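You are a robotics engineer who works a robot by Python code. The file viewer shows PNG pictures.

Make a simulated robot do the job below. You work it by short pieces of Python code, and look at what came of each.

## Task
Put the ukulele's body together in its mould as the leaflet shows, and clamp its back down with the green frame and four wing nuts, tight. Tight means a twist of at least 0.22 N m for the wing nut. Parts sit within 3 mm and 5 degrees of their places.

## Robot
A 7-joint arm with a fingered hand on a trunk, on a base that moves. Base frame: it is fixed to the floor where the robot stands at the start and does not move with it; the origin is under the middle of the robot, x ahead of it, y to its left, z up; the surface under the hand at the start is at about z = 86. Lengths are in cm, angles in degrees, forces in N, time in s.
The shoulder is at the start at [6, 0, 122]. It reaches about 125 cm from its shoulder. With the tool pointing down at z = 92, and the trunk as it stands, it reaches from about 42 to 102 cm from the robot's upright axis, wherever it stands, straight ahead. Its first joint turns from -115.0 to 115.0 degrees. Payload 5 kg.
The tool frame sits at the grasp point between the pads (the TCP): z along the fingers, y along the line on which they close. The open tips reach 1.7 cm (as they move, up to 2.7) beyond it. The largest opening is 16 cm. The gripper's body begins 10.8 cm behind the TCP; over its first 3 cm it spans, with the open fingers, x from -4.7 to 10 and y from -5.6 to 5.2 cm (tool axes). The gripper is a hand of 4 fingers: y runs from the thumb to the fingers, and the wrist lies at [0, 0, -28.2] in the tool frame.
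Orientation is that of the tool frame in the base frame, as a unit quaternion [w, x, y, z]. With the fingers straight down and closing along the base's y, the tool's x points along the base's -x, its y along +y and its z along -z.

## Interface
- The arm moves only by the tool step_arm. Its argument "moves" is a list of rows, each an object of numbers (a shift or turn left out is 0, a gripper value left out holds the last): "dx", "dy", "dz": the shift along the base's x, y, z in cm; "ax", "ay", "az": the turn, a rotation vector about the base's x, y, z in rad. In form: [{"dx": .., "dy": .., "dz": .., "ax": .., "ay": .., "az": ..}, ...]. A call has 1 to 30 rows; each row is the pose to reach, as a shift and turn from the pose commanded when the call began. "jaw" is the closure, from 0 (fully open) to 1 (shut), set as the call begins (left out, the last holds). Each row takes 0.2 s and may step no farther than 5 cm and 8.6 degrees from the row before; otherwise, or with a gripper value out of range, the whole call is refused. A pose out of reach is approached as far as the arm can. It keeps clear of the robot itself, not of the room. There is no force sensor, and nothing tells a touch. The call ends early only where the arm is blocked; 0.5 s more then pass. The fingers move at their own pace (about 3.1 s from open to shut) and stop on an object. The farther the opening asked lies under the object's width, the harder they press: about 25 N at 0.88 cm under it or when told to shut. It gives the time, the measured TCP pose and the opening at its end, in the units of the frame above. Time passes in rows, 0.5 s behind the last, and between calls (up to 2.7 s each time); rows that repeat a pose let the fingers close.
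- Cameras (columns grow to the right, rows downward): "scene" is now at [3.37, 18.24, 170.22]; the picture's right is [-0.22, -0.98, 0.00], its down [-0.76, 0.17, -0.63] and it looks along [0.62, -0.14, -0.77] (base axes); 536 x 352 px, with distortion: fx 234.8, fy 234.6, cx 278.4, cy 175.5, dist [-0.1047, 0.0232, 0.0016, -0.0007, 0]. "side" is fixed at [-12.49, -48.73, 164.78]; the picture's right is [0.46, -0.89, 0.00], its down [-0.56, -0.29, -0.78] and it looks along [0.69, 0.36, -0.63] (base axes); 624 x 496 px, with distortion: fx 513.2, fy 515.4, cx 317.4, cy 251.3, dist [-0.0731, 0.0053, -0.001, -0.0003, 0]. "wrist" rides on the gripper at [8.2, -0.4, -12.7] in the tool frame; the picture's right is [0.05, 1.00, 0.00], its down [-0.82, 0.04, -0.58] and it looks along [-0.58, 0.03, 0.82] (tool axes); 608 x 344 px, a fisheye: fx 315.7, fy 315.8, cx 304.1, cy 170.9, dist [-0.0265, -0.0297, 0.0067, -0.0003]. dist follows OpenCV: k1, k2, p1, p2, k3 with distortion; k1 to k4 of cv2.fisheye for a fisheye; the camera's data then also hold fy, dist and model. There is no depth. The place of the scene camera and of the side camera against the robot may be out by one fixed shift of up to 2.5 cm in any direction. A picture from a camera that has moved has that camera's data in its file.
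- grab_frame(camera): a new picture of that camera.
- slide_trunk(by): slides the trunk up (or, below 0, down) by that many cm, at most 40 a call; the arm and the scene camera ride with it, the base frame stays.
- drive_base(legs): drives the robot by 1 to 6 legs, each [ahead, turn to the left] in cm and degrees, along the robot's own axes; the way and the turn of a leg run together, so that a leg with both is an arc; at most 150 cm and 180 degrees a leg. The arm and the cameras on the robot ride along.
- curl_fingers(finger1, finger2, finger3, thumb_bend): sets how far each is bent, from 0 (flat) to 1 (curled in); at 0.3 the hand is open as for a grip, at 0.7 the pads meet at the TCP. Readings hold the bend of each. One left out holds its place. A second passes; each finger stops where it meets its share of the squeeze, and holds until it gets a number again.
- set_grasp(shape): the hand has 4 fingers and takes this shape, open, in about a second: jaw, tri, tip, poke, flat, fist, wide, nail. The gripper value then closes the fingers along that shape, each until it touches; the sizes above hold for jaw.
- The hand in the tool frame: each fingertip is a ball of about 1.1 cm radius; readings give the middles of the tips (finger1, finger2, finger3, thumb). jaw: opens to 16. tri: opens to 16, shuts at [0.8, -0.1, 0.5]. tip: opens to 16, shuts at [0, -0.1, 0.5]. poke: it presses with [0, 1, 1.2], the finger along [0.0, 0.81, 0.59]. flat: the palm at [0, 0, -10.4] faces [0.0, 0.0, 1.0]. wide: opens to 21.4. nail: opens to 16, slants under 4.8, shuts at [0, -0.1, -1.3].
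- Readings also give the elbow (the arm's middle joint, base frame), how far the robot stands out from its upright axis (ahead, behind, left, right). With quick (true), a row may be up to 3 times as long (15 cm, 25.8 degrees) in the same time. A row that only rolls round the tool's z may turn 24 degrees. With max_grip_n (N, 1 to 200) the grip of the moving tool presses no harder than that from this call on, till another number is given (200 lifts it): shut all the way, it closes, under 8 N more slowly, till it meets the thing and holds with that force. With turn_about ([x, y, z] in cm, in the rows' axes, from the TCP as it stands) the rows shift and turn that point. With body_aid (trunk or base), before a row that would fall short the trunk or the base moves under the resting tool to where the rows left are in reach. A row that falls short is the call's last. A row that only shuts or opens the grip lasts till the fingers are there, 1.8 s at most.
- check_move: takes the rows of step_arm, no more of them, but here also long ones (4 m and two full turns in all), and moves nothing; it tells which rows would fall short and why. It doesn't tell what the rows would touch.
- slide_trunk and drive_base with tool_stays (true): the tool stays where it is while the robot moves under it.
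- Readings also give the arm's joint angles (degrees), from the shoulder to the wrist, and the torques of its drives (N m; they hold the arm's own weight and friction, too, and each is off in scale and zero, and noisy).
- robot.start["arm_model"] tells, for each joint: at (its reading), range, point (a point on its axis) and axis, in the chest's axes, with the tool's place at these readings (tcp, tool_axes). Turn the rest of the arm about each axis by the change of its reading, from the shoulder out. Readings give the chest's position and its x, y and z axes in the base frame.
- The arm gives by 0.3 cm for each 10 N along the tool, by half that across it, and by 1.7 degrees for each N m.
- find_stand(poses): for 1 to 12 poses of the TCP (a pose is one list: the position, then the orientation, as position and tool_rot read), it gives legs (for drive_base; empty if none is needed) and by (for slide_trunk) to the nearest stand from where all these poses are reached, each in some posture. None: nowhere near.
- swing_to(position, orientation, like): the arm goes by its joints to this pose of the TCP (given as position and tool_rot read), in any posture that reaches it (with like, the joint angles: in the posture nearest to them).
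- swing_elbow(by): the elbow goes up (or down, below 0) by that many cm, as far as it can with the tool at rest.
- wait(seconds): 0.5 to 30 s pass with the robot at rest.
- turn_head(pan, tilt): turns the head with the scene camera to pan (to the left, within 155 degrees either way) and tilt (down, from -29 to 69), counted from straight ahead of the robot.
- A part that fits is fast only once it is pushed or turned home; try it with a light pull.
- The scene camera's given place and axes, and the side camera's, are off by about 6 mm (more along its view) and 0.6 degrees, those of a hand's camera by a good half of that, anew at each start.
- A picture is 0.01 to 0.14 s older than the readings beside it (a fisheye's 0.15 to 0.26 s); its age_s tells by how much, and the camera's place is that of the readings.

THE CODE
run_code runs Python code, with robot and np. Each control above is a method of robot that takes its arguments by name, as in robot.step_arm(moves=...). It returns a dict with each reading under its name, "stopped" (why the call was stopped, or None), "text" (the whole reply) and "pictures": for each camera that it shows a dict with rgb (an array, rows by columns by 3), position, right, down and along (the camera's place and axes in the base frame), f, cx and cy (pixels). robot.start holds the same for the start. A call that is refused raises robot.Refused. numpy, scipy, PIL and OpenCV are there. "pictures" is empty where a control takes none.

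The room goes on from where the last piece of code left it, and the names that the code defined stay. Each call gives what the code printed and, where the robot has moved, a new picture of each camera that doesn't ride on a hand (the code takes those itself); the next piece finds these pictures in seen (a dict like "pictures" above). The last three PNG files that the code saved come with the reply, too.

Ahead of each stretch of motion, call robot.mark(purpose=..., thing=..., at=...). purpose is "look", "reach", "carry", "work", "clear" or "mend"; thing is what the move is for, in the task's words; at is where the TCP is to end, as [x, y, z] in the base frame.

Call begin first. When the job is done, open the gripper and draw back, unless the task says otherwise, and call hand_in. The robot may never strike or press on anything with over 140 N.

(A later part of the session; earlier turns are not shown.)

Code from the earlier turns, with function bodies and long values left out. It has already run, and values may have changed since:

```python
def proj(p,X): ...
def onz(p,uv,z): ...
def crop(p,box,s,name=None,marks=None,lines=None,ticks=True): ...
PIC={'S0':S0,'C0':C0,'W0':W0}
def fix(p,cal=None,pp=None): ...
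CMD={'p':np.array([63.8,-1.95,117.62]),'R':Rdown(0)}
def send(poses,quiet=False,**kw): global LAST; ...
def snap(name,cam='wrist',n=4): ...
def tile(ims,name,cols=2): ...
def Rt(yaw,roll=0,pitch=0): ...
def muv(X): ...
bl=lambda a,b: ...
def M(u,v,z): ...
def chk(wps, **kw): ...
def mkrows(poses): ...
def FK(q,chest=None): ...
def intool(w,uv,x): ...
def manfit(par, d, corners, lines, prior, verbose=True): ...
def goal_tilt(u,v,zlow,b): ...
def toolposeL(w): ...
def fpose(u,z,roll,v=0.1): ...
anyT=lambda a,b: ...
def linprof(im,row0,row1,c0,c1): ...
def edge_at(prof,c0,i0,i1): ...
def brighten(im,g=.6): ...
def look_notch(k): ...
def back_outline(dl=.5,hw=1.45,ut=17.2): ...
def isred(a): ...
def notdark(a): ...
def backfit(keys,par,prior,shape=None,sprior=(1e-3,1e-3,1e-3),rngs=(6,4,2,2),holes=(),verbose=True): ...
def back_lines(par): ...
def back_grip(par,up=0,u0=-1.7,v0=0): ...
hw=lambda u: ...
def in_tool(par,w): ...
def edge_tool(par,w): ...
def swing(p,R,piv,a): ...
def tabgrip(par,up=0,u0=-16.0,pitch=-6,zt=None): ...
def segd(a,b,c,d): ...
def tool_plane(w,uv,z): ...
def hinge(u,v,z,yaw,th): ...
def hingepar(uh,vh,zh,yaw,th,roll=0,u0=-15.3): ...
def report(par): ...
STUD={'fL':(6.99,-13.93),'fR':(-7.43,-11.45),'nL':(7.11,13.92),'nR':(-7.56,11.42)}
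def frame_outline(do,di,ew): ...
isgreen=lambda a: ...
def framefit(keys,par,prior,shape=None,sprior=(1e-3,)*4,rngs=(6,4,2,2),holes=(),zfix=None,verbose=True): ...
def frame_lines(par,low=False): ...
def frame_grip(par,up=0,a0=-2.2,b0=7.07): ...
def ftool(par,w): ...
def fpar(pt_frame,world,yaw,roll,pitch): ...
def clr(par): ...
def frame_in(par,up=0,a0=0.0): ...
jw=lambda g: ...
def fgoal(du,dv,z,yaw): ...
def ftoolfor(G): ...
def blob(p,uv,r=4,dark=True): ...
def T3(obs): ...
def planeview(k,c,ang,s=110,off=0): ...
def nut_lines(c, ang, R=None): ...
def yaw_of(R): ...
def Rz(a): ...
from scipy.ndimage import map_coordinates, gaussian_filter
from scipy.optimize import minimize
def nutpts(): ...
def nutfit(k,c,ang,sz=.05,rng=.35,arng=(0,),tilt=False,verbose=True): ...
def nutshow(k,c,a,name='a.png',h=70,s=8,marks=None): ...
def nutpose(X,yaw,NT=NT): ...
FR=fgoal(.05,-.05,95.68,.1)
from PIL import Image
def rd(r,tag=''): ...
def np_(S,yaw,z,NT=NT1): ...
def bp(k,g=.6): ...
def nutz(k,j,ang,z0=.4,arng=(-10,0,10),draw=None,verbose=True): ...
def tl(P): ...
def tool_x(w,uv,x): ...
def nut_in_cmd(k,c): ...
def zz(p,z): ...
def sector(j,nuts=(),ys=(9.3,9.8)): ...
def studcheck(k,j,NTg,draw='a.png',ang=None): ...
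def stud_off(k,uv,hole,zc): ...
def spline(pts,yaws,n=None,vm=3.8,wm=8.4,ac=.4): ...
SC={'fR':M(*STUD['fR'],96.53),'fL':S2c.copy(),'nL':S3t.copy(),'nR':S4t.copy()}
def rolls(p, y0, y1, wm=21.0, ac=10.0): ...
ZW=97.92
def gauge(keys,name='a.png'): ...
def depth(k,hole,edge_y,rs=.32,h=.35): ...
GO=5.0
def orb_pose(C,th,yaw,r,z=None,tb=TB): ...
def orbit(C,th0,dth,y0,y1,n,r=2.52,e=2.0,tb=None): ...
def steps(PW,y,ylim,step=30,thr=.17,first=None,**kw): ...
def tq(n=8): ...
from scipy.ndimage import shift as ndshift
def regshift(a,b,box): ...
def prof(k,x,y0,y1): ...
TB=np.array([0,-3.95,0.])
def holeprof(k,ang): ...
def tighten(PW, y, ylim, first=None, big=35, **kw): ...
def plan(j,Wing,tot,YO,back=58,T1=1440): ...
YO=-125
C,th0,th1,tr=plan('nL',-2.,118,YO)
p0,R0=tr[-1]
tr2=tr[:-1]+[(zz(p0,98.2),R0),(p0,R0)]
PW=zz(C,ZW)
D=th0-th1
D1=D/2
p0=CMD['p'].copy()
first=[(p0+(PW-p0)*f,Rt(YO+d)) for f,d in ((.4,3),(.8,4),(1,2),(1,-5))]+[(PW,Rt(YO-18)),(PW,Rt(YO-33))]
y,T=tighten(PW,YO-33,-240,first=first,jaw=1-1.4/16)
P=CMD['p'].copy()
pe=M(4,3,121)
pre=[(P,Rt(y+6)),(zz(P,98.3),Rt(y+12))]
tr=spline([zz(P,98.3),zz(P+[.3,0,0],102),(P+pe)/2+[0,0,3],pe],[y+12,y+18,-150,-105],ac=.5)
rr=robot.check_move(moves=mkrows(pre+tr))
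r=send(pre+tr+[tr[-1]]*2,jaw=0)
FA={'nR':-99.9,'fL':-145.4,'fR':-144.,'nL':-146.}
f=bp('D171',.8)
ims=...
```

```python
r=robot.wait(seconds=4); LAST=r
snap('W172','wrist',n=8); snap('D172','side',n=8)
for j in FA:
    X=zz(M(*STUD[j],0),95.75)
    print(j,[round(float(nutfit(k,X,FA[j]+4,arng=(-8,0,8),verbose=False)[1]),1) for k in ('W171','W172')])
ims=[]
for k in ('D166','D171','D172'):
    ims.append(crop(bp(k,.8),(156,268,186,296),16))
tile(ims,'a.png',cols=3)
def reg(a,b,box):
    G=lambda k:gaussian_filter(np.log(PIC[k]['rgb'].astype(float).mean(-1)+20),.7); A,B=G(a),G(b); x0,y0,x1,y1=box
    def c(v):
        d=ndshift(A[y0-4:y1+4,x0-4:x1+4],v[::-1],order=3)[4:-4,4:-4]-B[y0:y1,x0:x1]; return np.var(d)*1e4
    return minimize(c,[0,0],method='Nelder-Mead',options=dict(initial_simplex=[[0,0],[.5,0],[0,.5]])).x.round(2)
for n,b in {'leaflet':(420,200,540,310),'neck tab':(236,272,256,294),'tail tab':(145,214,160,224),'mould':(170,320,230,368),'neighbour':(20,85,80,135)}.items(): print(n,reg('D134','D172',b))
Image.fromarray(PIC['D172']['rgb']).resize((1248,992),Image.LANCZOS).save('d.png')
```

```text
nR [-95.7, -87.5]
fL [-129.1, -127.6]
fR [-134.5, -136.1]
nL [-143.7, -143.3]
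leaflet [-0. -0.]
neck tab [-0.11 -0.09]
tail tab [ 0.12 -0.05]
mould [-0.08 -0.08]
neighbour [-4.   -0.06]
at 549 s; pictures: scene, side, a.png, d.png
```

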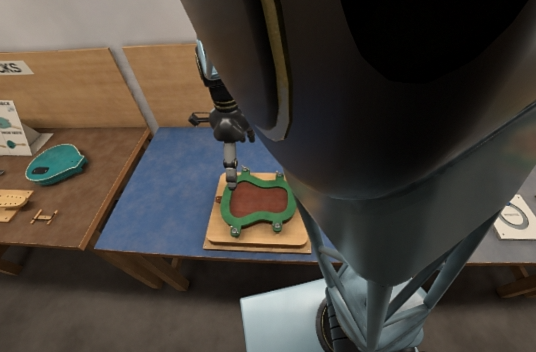

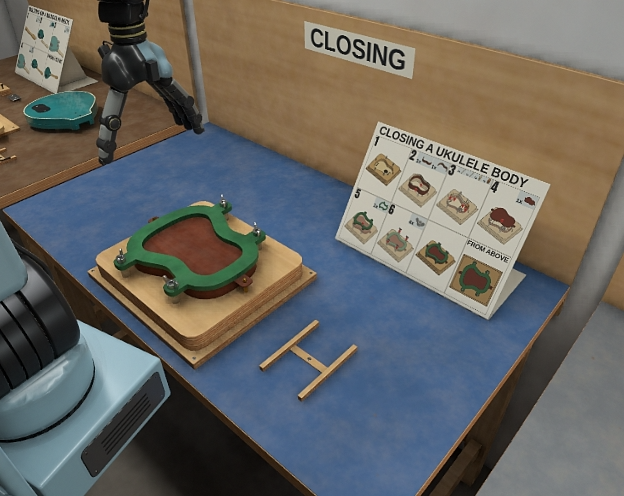

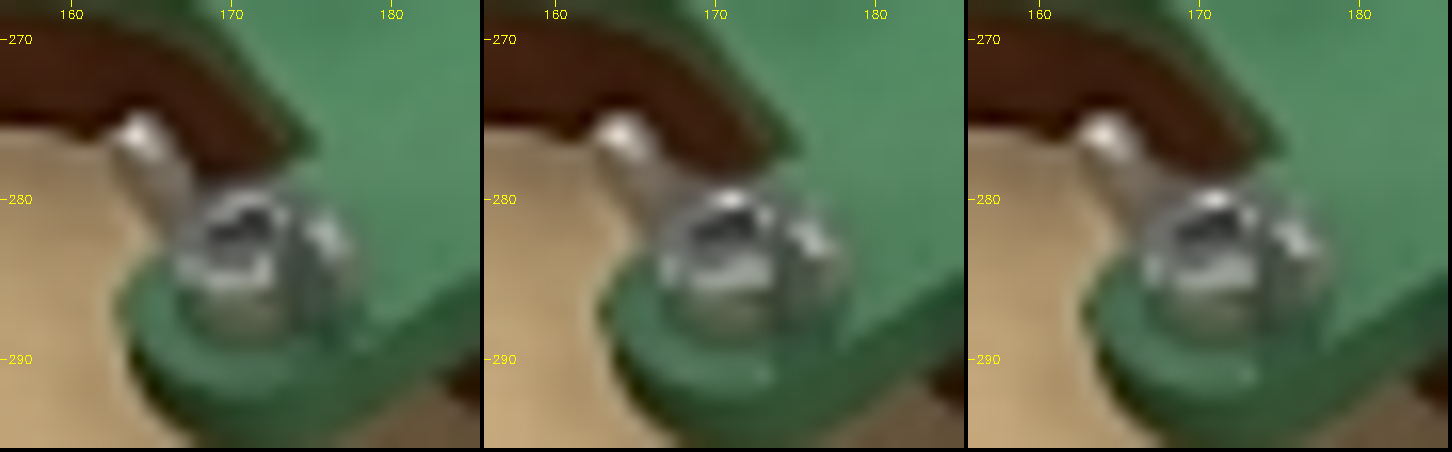

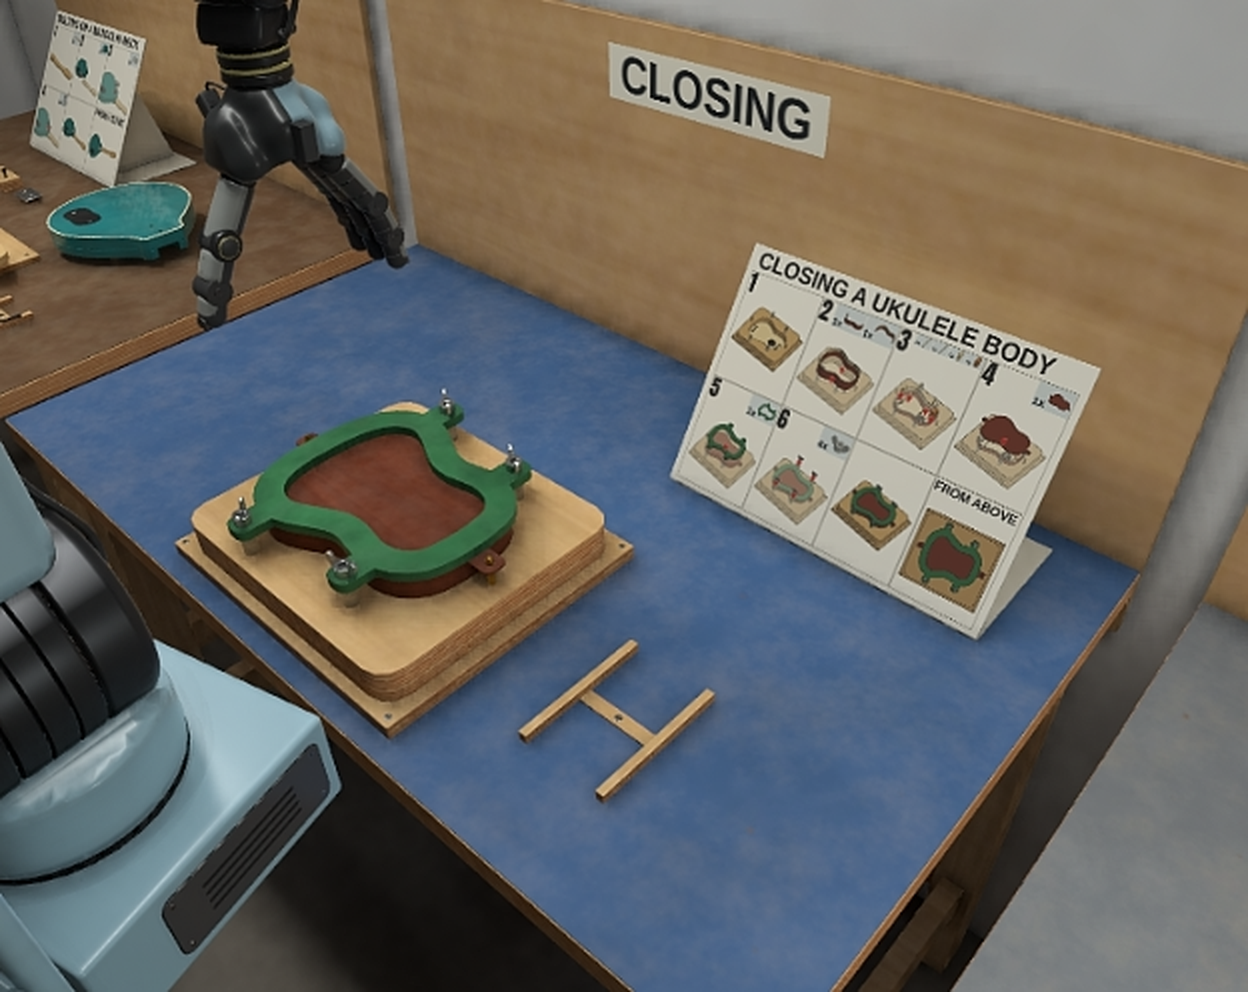

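```python
ims=[];ims2=[]
for j in FA:
    X=zz(M(*STUD[j],0),95.75)
    c,a=nutfit('W172',X,FA[j],arng=(0,),verbose=False)
    f=bp('W172',.9); uv=np.ravel(proj(f,c+[0,0,1.08])); box=(uv[0]-19,uv[1]-19,uv[0]+19,uv[1]+19)
    ims.append(crop(bp('W171',.9),box,12)[:450,:450]); ims2.append((crop(f,box,12)[:450,:450],crop(f,box,12,lines=nut_lines(c,FA[j]))[:450,:450]))
tile(ims+[a for a,b in ims2]+[b for a,b in ims2],'a.png',cols=4)
d=np.abs(PIC['W171']['rgb'].astype(float)-PIC['W172']['rgb']).mean(-1); print('wrist diff max',d[10:160,190:460].max().round(1),'mean',d[10:160,190:460].mean().round(2))
d=np.abs(PIC['D171']['rgb'].astype(float)-PIC['D172']['rgb']).mean(-1); print('side diff max',d[185:300,105:270].max().round(1),'mean',d[185:300,105:270].mean().round(2))
print(reg('D166','D172',(160,272,168,280)),reg('D171','D172',(160,272,168,280)))
f=fix(PIC['D172']); X=zz(M(*STUD['nR'],0),95.68)
print([np.ravel(proj(f,X+np.array([1.7*np.cos(np.radians(a)),1.7*np.sin(np.radians(a)),1.9]))).round(2) for a in (80,85,90)])
```

```text
wrist diff max 63.0 mean 1.63
side diff max 2.3 mean 0.34
[-0.1  -0.07] [-0.  0.]
[array([164.77, 275.67]), array([164.2 , 276.08]), array([163.69, 276.51])]
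at 549 s; pictures: a.png
```

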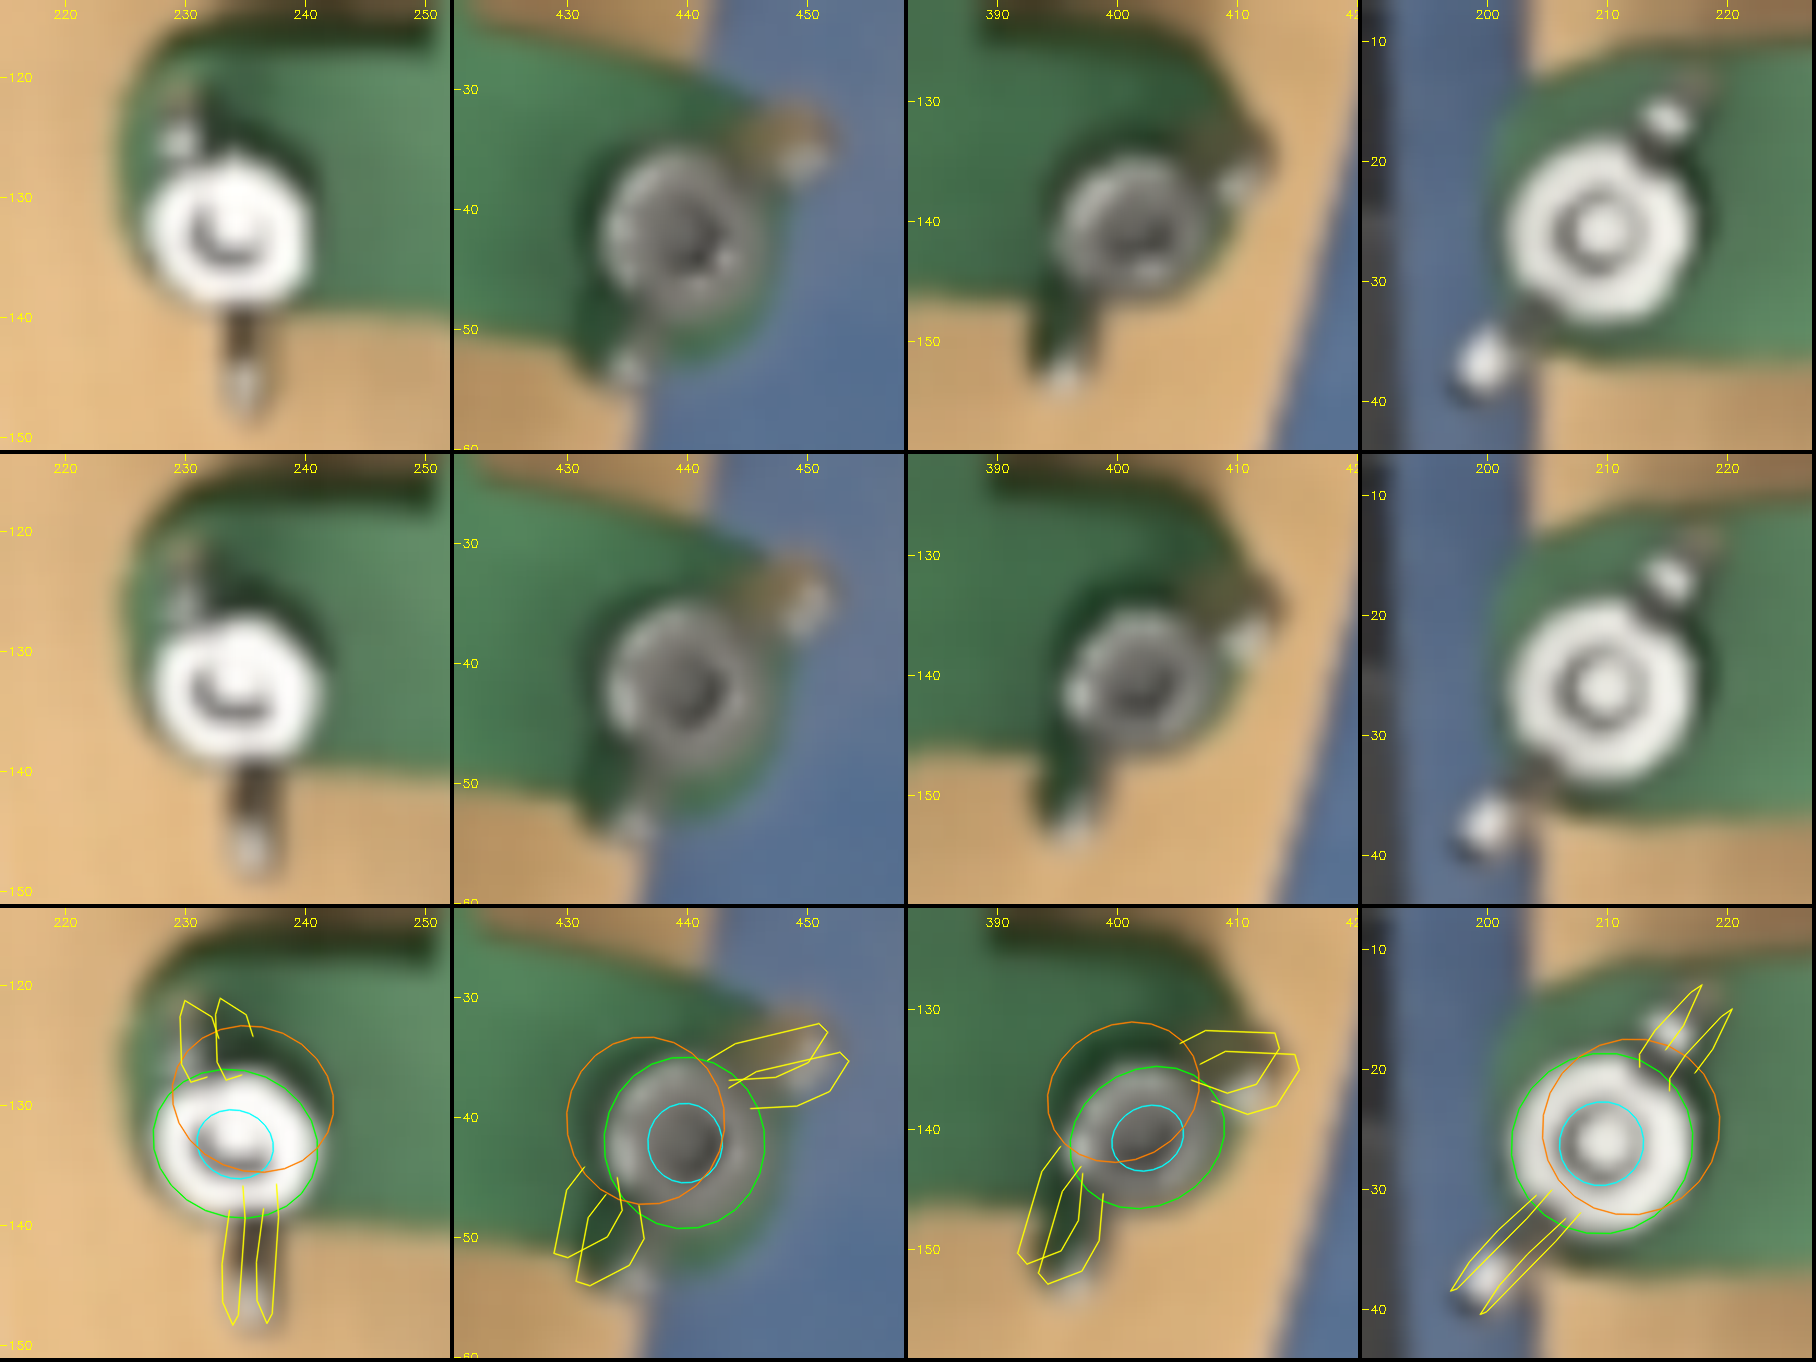

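```python
f=fix(PIC['W172'])
tips={'nR':((229.9,125.7),(235.5,146.3)),'fL':((450,34.3),(435.3,53.5)),'fR':((410.5,137),(396.2,153)),'nL':((215,17),(200,37.3))}
loaded={'nR':(1522,.42),'fL':(1527,.445),'fR':(1546,.63),'nL':(1522,.44)}
for j,(a,b) in tips.items():
    A=np.ravel(onz(f,np.array(a,float),97.75)); B=np.ravel(onz(f,np.array(b,float),97.75)); d=A-B
    ang=np.degrees(np.arctan2(d[1],d[0])); back=(ang-FA[j]+90)%180-90
    print(j,'span %.2f'%np.hypot(*d[:2]),'back %.1f'%back,'rest total %.0f'%(loaded[j][0]-back),'twist on the loaded curve %.2f'%(loaded[j][1]-.0098*back))
```

```text
nR span 3.14 back 5.2 rest total 1517 twist on the loaded curve 0.37
fL span 3.23 back 11.6 rest total 1515 twist on the loaded curve 0.33
fR span 3.06 back 9.1 rest total 1537 twist on the loaded curve 0.54
nL span 3.07 back 2.4 rest total 1520 twist on the loaded curve 0.42
at 549 s; pictures: none, as the robot has not moved
```

Request:
hand_in()

```text
Handed in.
```

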